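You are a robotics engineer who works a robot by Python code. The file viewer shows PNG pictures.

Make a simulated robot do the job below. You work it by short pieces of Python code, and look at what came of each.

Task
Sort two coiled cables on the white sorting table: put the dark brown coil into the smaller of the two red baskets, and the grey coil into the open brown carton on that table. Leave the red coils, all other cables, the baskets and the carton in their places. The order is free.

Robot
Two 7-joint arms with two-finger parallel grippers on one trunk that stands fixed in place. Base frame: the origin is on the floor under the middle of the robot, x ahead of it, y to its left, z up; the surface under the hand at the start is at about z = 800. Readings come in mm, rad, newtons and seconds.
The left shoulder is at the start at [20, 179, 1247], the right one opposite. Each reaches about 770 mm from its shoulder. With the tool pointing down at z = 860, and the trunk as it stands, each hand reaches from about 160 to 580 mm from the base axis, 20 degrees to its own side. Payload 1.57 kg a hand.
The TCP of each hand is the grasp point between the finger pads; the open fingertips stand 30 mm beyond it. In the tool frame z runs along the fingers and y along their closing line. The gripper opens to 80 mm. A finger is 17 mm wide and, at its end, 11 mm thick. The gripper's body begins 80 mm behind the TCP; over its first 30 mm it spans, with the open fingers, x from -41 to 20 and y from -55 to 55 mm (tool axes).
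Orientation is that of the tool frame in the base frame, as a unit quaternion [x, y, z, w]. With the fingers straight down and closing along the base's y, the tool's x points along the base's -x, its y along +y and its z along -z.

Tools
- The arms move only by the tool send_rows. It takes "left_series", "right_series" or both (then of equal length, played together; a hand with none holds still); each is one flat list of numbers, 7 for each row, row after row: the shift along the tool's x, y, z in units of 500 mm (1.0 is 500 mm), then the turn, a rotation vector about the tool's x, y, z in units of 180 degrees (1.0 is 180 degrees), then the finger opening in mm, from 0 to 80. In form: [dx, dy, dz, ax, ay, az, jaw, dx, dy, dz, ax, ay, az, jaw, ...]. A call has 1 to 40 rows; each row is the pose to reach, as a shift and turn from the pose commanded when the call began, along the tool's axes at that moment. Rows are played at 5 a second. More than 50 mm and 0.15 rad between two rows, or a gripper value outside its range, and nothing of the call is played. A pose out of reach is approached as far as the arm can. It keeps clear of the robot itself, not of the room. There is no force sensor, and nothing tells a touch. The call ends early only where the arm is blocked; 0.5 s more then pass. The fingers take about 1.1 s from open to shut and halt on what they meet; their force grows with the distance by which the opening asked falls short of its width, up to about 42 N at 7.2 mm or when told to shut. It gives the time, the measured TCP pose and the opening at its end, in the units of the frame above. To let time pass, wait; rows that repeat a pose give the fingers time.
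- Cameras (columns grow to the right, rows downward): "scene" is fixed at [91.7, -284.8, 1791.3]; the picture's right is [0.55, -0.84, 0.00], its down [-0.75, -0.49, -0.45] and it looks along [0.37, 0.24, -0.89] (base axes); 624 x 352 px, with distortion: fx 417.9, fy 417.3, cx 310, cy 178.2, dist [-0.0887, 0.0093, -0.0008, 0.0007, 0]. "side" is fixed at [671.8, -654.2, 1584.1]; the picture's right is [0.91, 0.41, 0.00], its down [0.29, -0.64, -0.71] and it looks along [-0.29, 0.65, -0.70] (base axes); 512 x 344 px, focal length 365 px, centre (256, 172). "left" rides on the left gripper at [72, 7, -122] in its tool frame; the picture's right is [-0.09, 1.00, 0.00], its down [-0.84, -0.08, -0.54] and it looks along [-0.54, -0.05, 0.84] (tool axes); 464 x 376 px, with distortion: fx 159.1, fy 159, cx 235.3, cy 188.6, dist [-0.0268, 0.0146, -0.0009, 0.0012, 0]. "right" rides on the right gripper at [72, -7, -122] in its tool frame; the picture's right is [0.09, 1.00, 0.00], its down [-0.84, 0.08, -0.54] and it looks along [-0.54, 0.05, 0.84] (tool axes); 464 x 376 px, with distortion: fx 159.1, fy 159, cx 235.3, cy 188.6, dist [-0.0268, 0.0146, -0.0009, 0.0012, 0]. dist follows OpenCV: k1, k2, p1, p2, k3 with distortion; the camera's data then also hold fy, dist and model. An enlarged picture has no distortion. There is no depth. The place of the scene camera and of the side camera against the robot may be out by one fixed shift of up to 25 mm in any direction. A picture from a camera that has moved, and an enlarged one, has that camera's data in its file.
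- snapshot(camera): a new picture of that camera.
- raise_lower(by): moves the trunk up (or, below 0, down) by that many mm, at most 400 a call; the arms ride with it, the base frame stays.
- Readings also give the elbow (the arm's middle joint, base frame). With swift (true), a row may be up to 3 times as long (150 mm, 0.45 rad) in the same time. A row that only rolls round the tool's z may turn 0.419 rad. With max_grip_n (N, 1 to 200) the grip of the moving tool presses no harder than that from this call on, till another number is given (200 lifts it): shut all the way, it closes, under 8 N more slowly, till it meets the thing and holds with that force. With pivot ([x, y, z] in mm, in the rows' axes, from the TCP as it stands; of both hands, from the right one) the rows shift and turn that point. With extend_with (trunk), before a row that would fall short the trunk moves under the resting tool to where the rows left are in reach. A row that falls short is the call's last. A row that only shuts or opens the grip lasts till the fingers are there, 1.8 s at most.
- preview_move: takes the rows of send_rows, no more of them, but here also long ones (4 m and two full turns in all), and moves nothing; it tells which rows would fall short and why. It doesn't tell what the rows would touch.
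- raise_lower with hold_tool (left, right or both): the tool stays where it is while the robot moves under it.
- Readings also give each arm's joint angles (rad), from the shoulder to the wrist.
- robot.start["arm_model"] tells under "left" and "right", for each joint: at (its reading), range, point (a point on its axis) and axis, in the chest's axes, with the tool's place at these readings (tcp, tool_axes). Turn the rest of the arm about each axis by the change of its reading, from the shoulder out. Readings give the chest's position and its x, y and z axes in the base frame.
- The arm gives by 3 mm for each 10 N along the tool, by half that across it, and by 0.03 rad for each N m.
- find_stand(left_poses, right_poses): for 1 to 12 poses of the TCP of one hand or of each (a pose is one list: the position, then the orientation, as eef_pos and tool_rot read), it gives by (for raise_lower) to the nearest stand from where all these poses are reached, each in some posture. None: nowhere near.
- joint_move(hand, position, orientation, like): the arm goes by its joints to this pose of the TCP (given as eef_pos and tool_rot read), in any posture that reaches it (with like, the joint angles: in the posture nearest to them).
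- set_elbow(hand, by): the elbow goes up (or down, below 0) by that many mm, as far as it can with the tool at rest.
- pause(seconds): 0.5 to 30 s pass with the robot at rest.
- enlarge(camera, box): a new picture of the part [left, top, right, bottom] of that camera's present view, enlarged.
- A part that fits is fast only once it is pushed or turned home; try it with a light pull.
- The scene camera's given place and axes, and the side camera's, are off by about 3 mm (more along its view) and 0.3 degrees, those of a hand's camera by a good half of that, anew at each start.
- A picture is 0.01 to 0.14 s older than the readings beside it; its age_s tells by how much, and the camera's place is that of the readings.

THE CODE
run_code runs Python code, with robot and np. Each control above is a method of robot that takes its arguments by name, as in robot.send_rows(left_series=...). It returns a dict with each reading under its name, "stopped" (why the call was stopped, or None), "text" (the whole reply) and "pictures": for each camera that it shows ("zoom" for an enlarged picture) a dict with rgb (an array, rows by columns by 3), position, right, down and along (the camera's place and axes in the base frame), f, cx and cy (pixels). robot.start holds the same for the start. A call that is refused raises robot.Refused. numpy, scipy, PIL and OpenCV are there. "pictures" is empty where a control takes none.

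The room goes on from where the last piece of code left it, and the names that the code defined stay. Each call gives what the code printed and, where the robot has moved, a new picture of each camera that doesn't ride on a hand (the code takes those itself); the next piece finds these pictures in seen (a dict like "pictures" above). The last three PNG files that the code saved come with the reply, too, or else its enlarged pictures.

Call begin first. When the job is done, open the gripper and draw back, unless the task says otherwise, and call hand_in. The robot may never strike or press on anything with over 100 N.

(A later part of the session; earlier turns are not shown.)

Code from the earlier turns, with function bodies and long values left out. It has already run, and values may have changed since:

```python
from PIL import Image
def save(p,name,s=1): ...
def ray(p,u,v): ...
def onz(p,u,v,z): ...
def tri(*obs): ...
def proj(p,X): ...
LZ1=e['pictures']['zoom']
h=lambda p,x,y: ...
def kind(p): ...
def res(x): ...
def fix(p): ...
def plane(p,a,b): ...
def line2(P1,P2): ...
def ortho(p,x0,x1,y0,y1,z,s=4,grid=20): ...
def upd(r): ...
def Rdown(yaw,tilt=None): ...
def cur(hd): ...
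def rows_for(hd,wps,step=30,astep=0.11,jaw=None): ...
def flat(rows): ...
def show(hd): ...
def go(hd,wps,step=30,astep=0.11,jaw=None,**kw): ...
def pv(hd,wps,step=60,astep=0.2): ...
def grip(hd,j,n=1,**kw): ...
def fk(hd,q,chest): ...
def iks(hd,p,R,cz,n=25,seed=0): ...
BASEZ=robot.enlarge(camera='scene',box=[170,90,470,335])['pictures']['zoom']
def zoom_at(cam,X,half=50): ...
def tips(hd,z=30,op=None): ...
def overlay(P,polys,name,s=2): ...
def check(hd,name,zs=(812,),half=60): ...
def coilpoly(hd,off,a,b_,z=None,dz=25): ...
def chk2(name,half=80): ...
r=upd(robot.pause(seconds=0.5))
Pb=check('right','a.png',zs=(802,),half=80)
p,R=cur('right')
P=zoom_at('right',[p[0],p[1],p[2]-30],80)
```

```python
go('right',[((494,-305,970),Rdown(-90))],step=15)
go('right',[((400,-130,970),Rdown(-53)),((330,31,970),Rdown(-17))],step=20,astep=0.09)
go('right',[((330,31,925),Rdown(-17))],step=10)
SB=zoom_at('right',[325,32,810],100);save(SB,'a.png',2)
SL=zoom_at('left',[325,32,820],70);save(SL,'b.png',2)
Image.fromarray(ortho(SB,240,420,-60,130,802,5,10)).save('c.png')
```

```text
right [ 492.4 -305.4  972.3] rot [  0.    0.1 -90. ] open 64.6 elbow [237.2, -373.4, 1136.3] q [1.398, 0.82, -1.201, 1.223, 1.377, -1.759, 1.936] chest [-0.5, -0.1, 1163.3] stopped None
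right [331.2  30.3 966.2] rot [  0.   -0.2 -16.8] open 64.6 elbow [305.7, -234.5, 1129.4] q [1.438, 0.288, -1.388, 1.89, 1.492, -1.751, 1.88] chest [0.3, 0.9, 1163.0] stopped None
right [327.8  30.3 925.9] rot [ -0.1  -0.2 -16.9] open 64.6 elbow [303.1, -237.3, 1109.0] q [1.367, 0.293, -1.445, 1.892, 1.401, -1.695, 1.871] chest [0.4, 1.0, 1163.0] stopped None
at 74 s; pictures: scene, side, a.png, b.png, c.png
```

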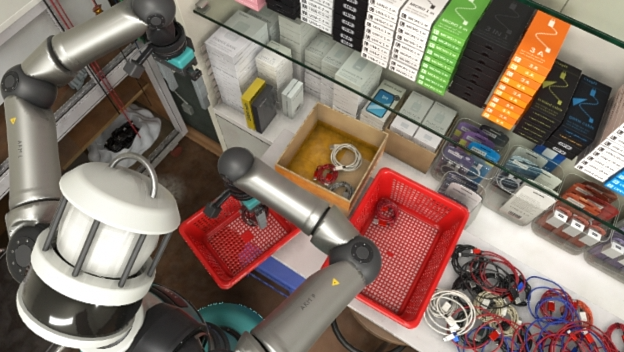

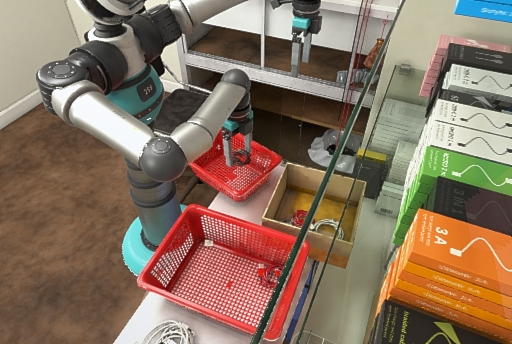

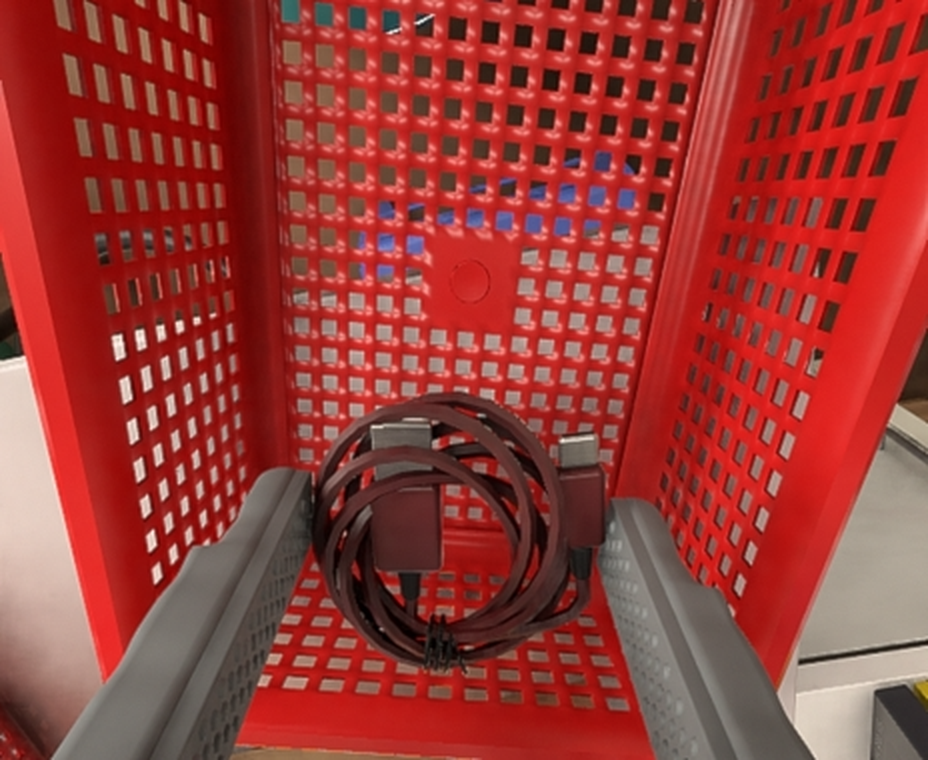

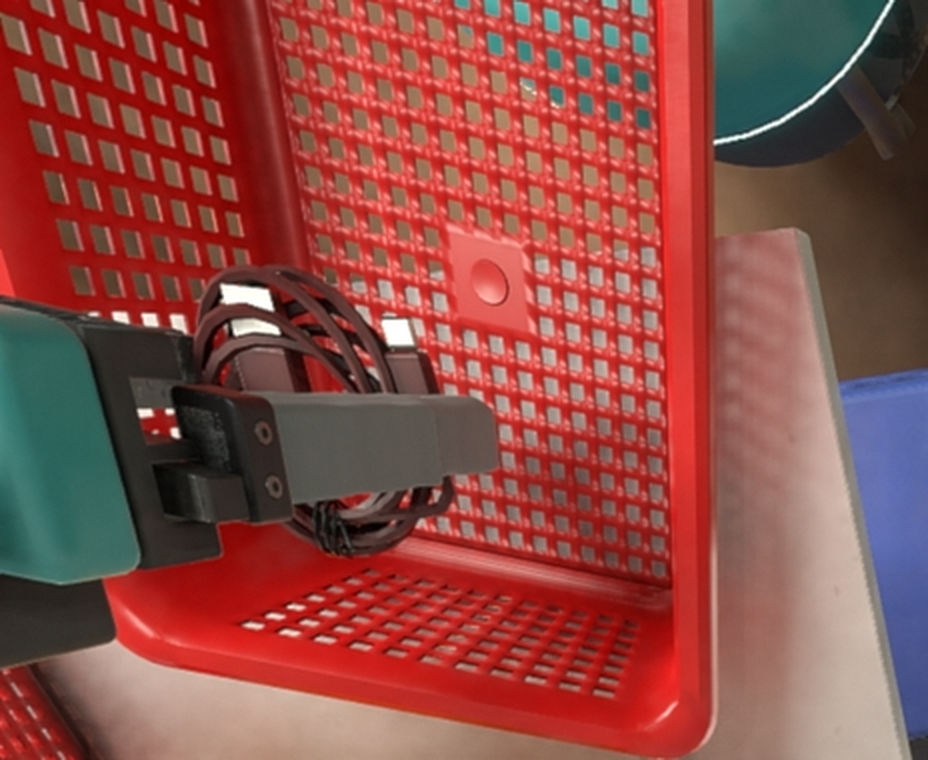

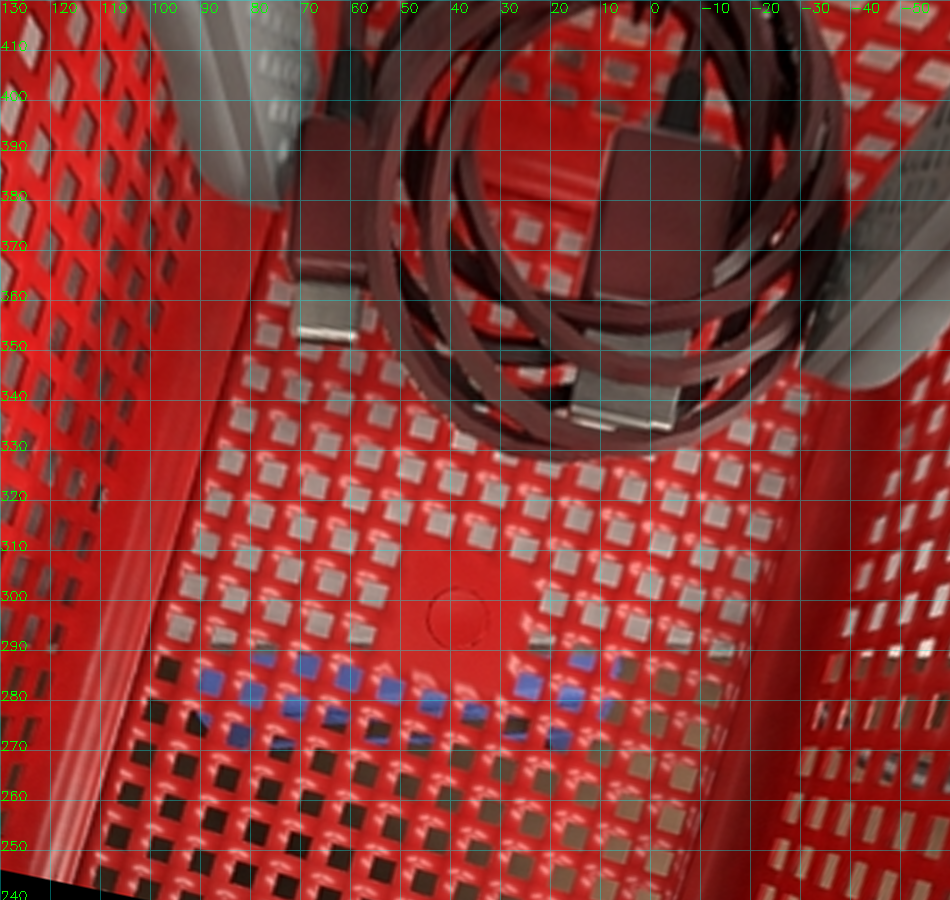

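```python
print(tri(h(SB,469,281),h(SL,490,282),h(LZ1,498,292)),tri(h(SB,469,281),h(SL,490,282)))
go('right',[((329.5,29,850),Rdown(-17))],step=10)
p,R=cur('right');P=zoom_at('right',[p[0],p[1],p[2]-30],95)
overlay(P,[(coilpoly('right',(-5,0),35,33),(0,255,0)),(coilpoly('right',(-5,0),35,33,803),(0,255,255))],'a.png')
print(tri(h(SB,469,281),h(SL,490,282)))
SL2=zoom_at('left',[325,32,820],70);save(SL2,'b.png',2)
```

```text
(array([296.4,  40. , 796.1]), [1.9, 1.0, 1.9]) (array([297.2,  38.4, 791.9]), [0.6, 0.6])
right [328.7  29.3 850.5] rot [  0.2   0.2 -17. ] open 64.6 elbow [291.3, -238.1, 1068.3] q [1.23, 0.3, -1.548, 1.827, 1.239, -1.573, 1.82] chest [0.4, 1.0, 1163.0] stopped None
(array([297.2,  38.4, 791.9]), [0.6, 0.6])
at 76 s; pictures: scene, side, a.png, b.png
```

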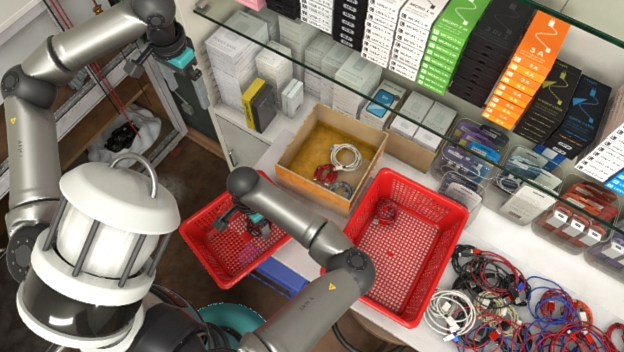

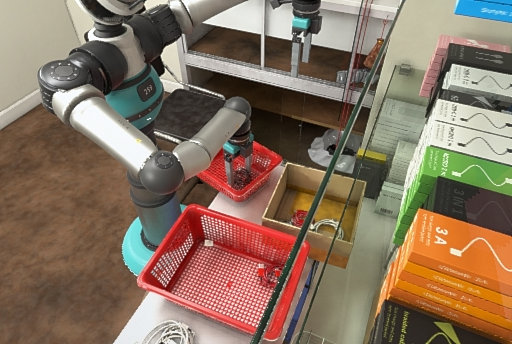

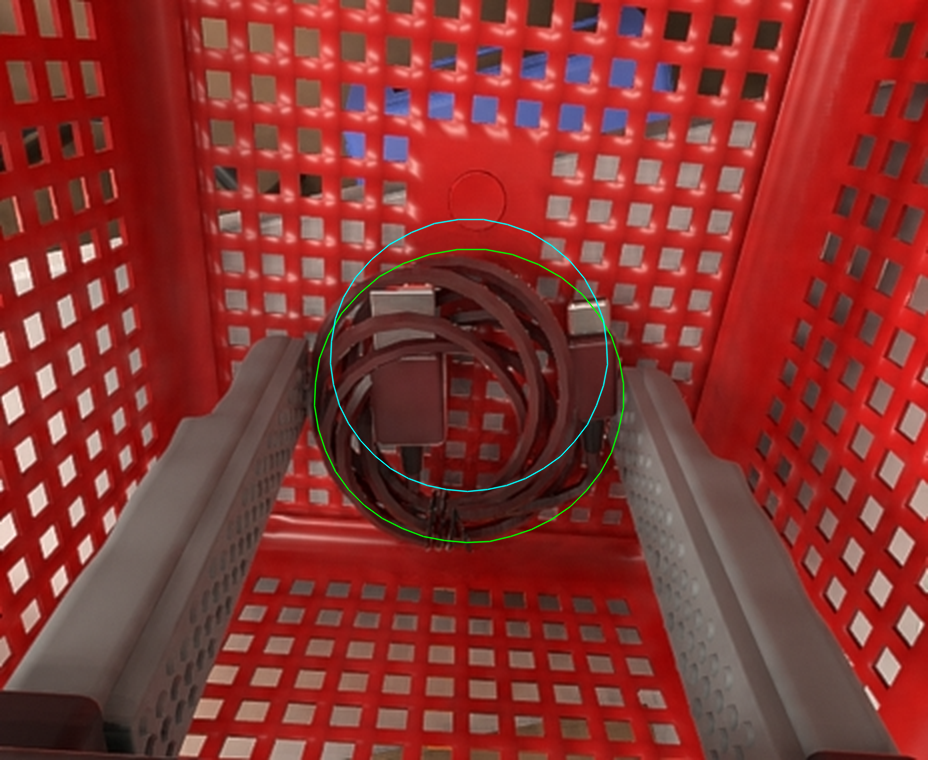

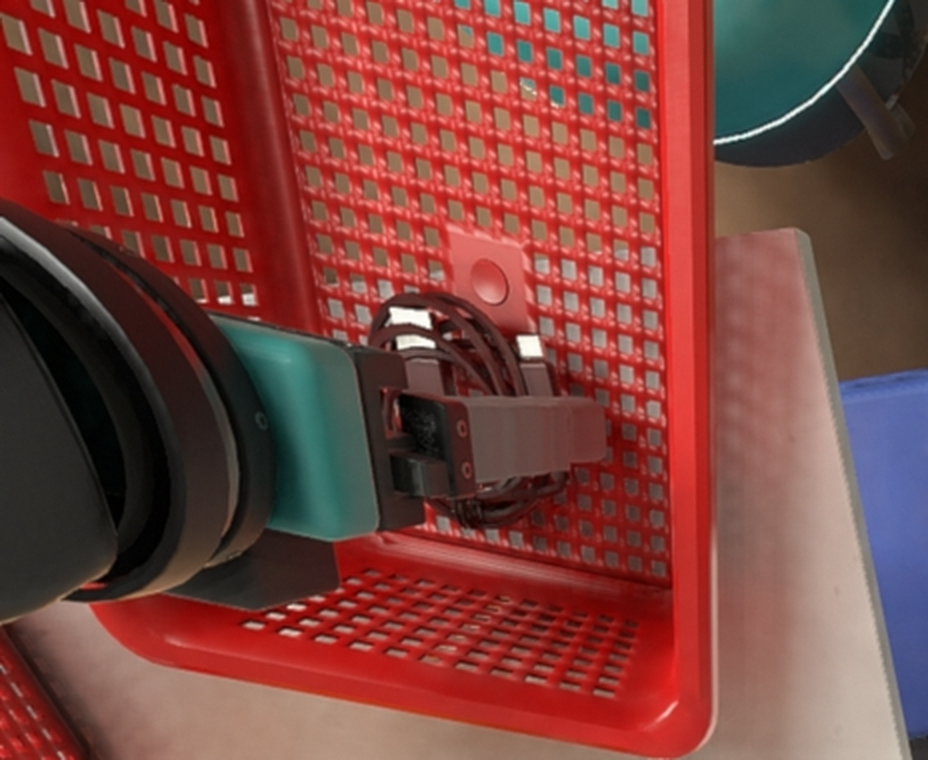

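```python
SB2=P
for z in (795,798,801,804,807):
    d1=np.linalg.norm(onz(*h(SB,301,297),z)-onz(*h(SB,650,235),z));d2=np.linalg.norm(onz(*h(SB2,231,221),z)-onz(*h(SB2,742,133),z))
    print(z,round(d1,1),round(d2,1),onz(*h(SB,469,281),z).round(1),onz(*h(SB2,477,201),z).round(1))
```

```text
795 111.5 113.2 [297.2  38.2 795. ] [297.7  37.5 795. ]
798 110.1 111.3 [296.7  38.2 798. ] [297.1  37.6 798. ]
801 108.8 109.3 [296.3  38.3 801. ] [296.4  37.7 801. ]
804 107.5 107.4 [295.8  38.4 804. ] [295.7  37.8 804. ]
807 106.2 105.5 [295.3  38.5 807. ] [295.1  37.9 807. ]
at 76 s; pictures: none, as the robot has not moved
```

```python
go('right',[((330,28.5,840),Rdown(-17))],step=4)
go('right',[((330,28.5,835.3),Rdown(-17))],step=2.5)
save(zoom_at('left',[325,32,820],70),'a.png',2)
```

```text
right [330.9  30.9 839.4] rot [ -0.1  -0.1 -16.9] open 64.6 elbow [287.9, -235.9, 1061.3] q [1.215, 0.29, -1.566, 1.806, 1.215, -1.56, 1.813] chest [0.4, 1.1, 1163.0] stopped None
right [329.8  28.  835.3] rot [ -0.1  -0.2 -16.9] open 64.6 elbow [287.2, -236.7, 1061.1] q [1.208, 0.3, -1.569, 1.812, 1.206, -1.553, 1.81] chest [0.4, 1.0, 1163.0] stopped None
at 77 s; pictures: scene, side, a.png
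```

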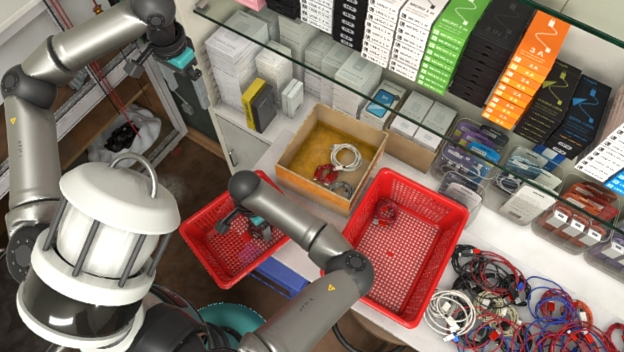

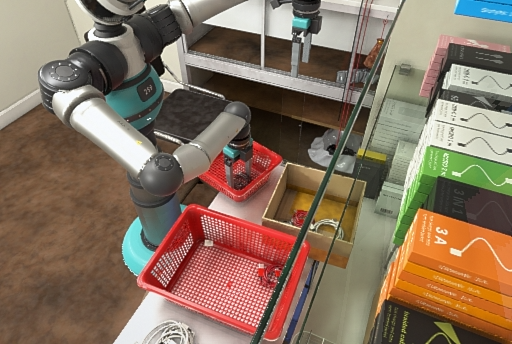

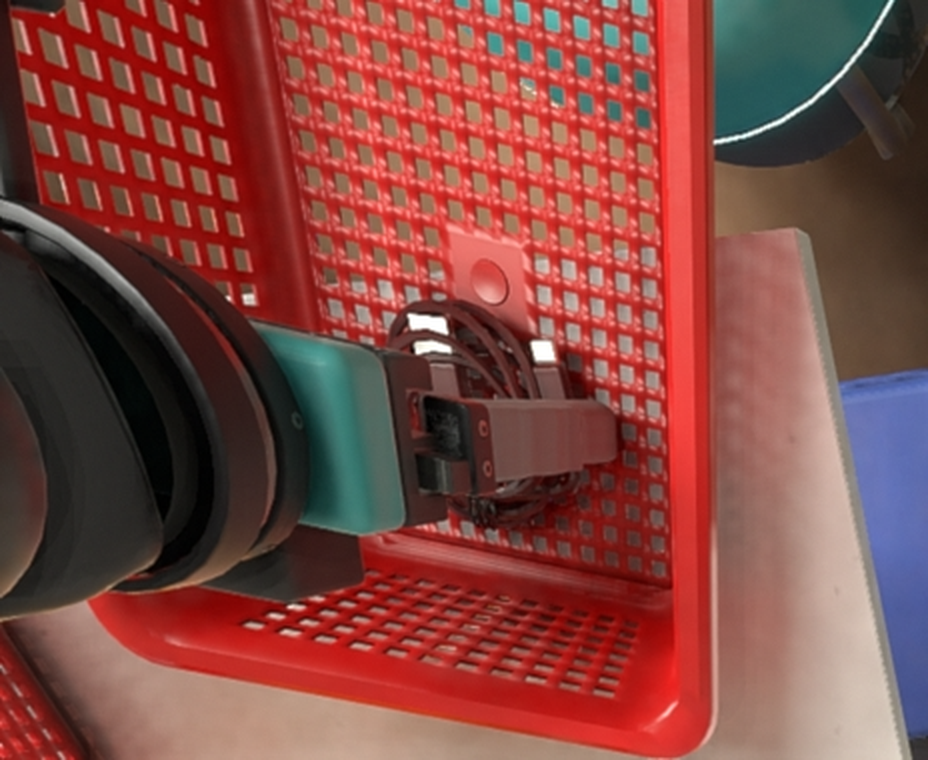

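```python
grip('right',70)
grip('right',78)
upd(robot.pause(seconds=0.5))
go('right',[((329.8,28.5,865),Rdown(-17))],step=6)
go('right',[((330,28.5,985),Rdown(-17))],step=15)
save(zoom_at('right',[325,32,810],90),'a.png',2)
save(zoom_at('left',[325,32,820],70),'b.png',2)
```

```text
right [330.   27.7 835.3] rot [  0.1   0.1 -17.1] open 69.8 elbow [287.5, -238.1, 1059.1] q [1.206, 0.304, -1.567, 1.812, 1.208, -1.552, 1.812] chest [0.4, 0.9, 1163.0] stopped None
right [330.   27.9 835.4] rot [  0.1   0.1 -17.1] open 77.7 elbow [287.5, -238.1, 1059.1] q [1.206, 0.304, -1.567, 1.812, 1.208, -1.552, 1.812] chest [0.4, 1.0, 1163.0] stopped None
right [330.   28.9 866.8] rot [  0.1   0.1 -17.1] open 77.7 elbow [292.2, -239.9, 1080.3] q [1.258, 0.305, -1.538, 1.843, 1.267, -1.588, 1.831] chest [-0.1, -0.2, 1165.9] stopped None
right [330.3  29.4 983.9] rot [ -0.2  -0.3 -16.8] open 77.7 elbow [306.4, -234.9, 1153.7] q [1.487, 0.29, -1.403, 1.895, 1.534, -1.737, 1.887] chest [0.4, -0.2, 1170.8] stopped None
at 83 s; pictures: scene, side, a.png, b.png
```

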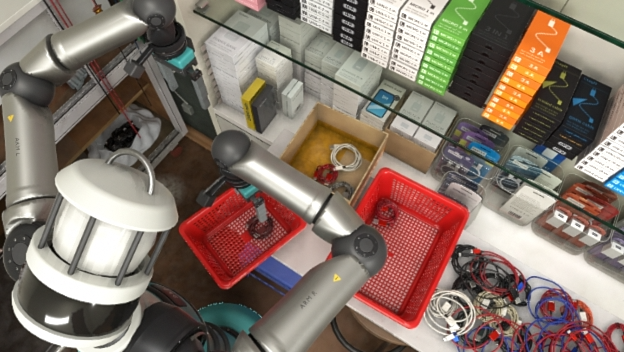

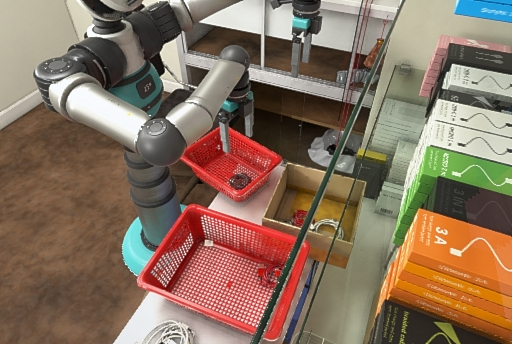

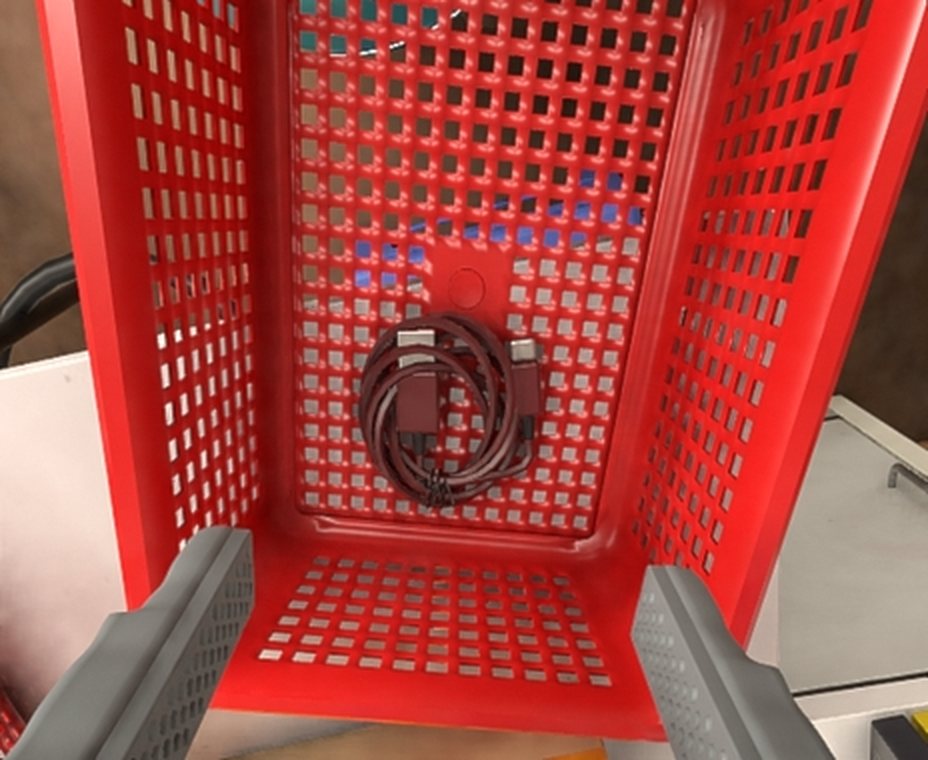

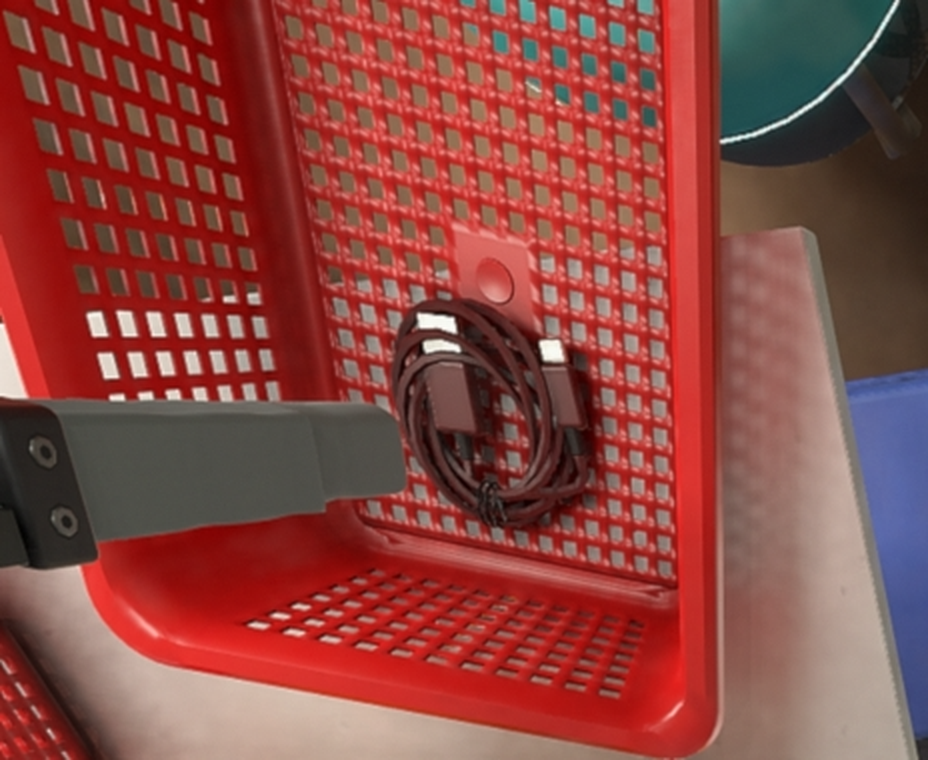

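```python
go('right',[((330,28,1020),Rdown(-17)),((380,-312,1020),Rdown(0))],step=25,jaw=80)
upd(robot.raise_lower(by=80));show('right')
upd(robot.pause(seconds=3))
ENDZ=robot.enlarge(camera='scene',box=[170,90,470,335])['pictures']['zoom']
save(BASEZ,'a.png',2);save(ENDZ,'b.png',2)
Image.fromarray(np.clip(np.abs(ENDZ['rgb'].astype(int)-BASEZ['rgb'].astype(int))*2,0,255).astype(np.uint8)).resize((1248,704)).save('c.png')
```

```text
right [ 379.8 -312.5 1019.4] rot [0.2 0.  0. ] open 77.7 elbow [150.0, -441.3, 1169.7] q [1.494, 1.208, -1.285, 1.824, 1.6, -1.785, 0.614] chest [-0.6, 1.5, 1173.0] stopped None
right [ 380.4 -312.7 1099.2] rot [0.2 0.  0. ] open 77.7 elbow [148.9, -442.1, 1251.0] q [1.541, 1.21, -1.328, 1.822, 1.616, -1.782, 0.616] chest [0.9, -0.1, 1247.6] stopped None
at 91 s; pictures: scene, side, a.png, b.png, c.png
```

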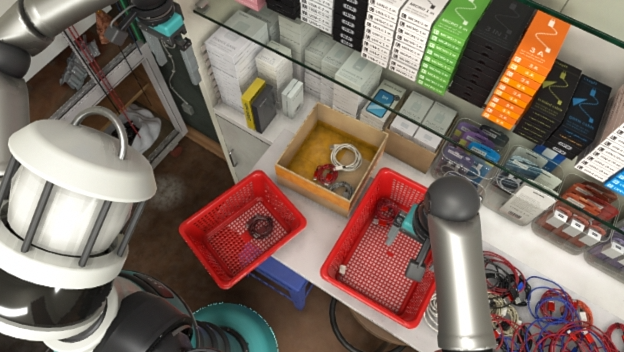

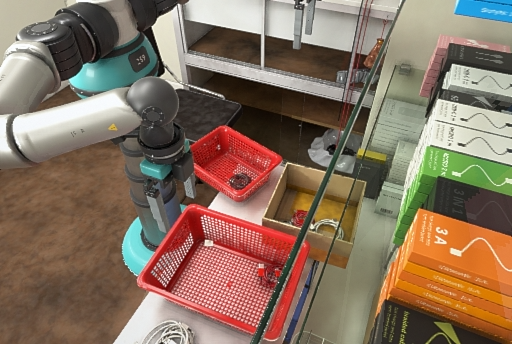

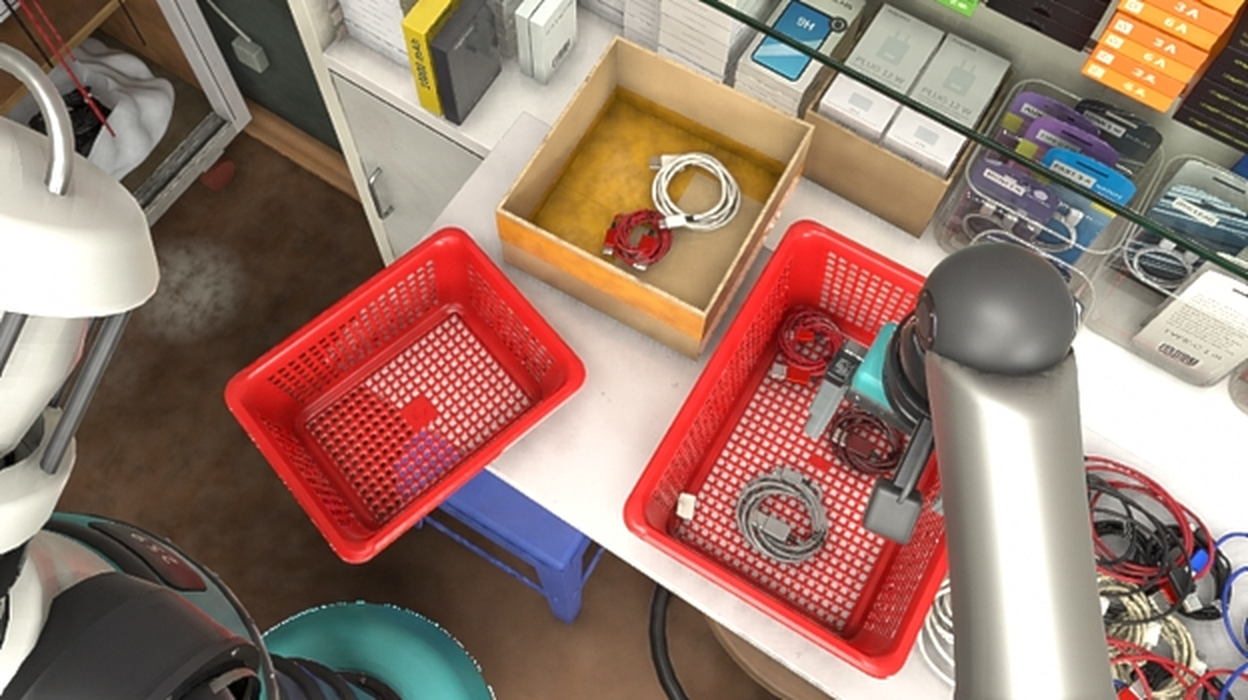

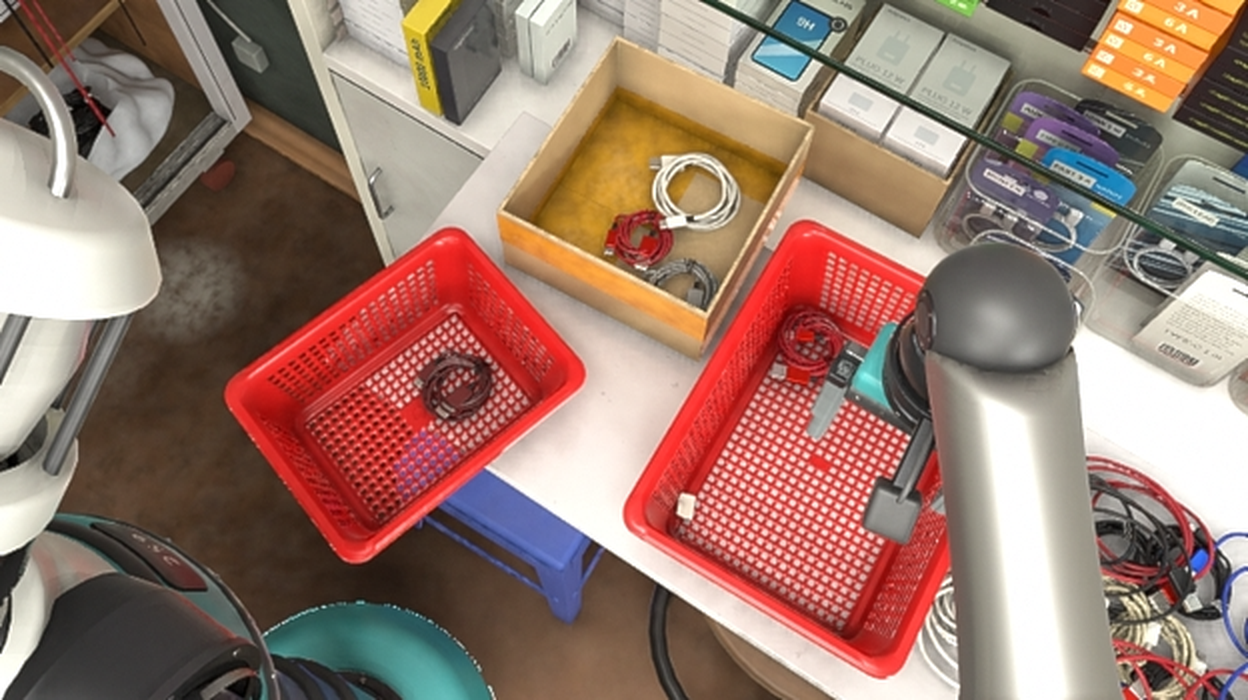

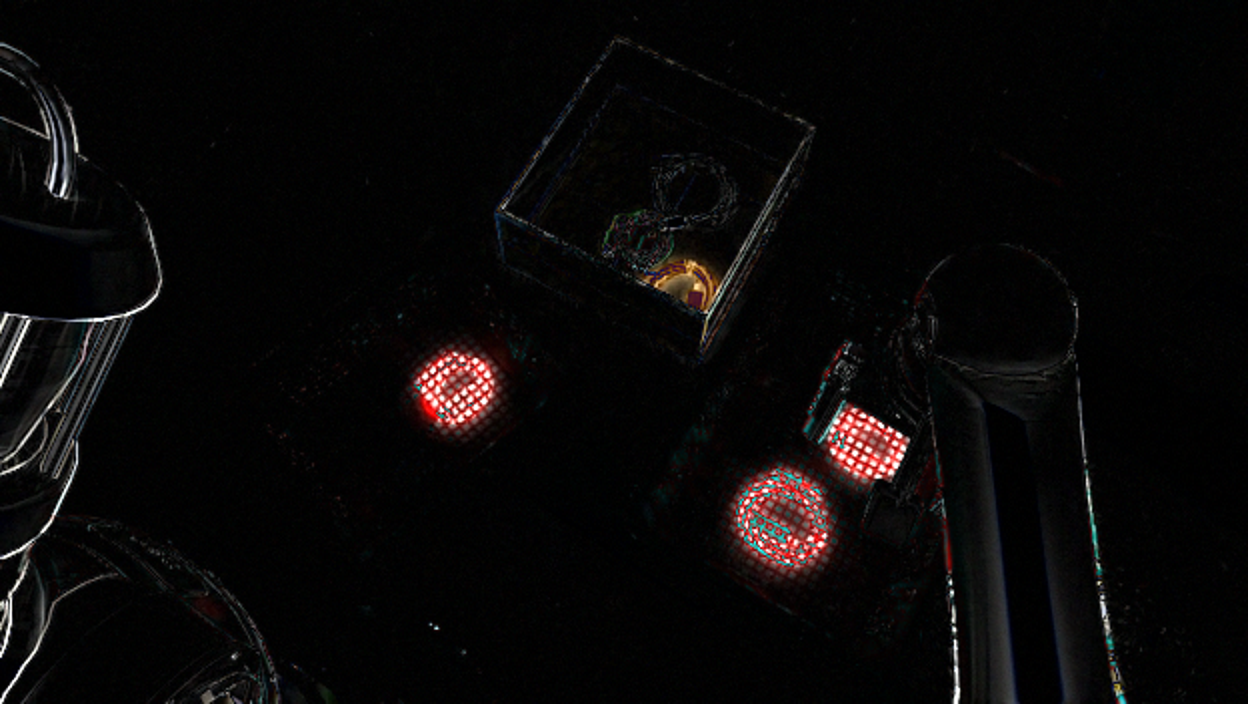

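Request:
hand_in()

```text
Handed in.
```

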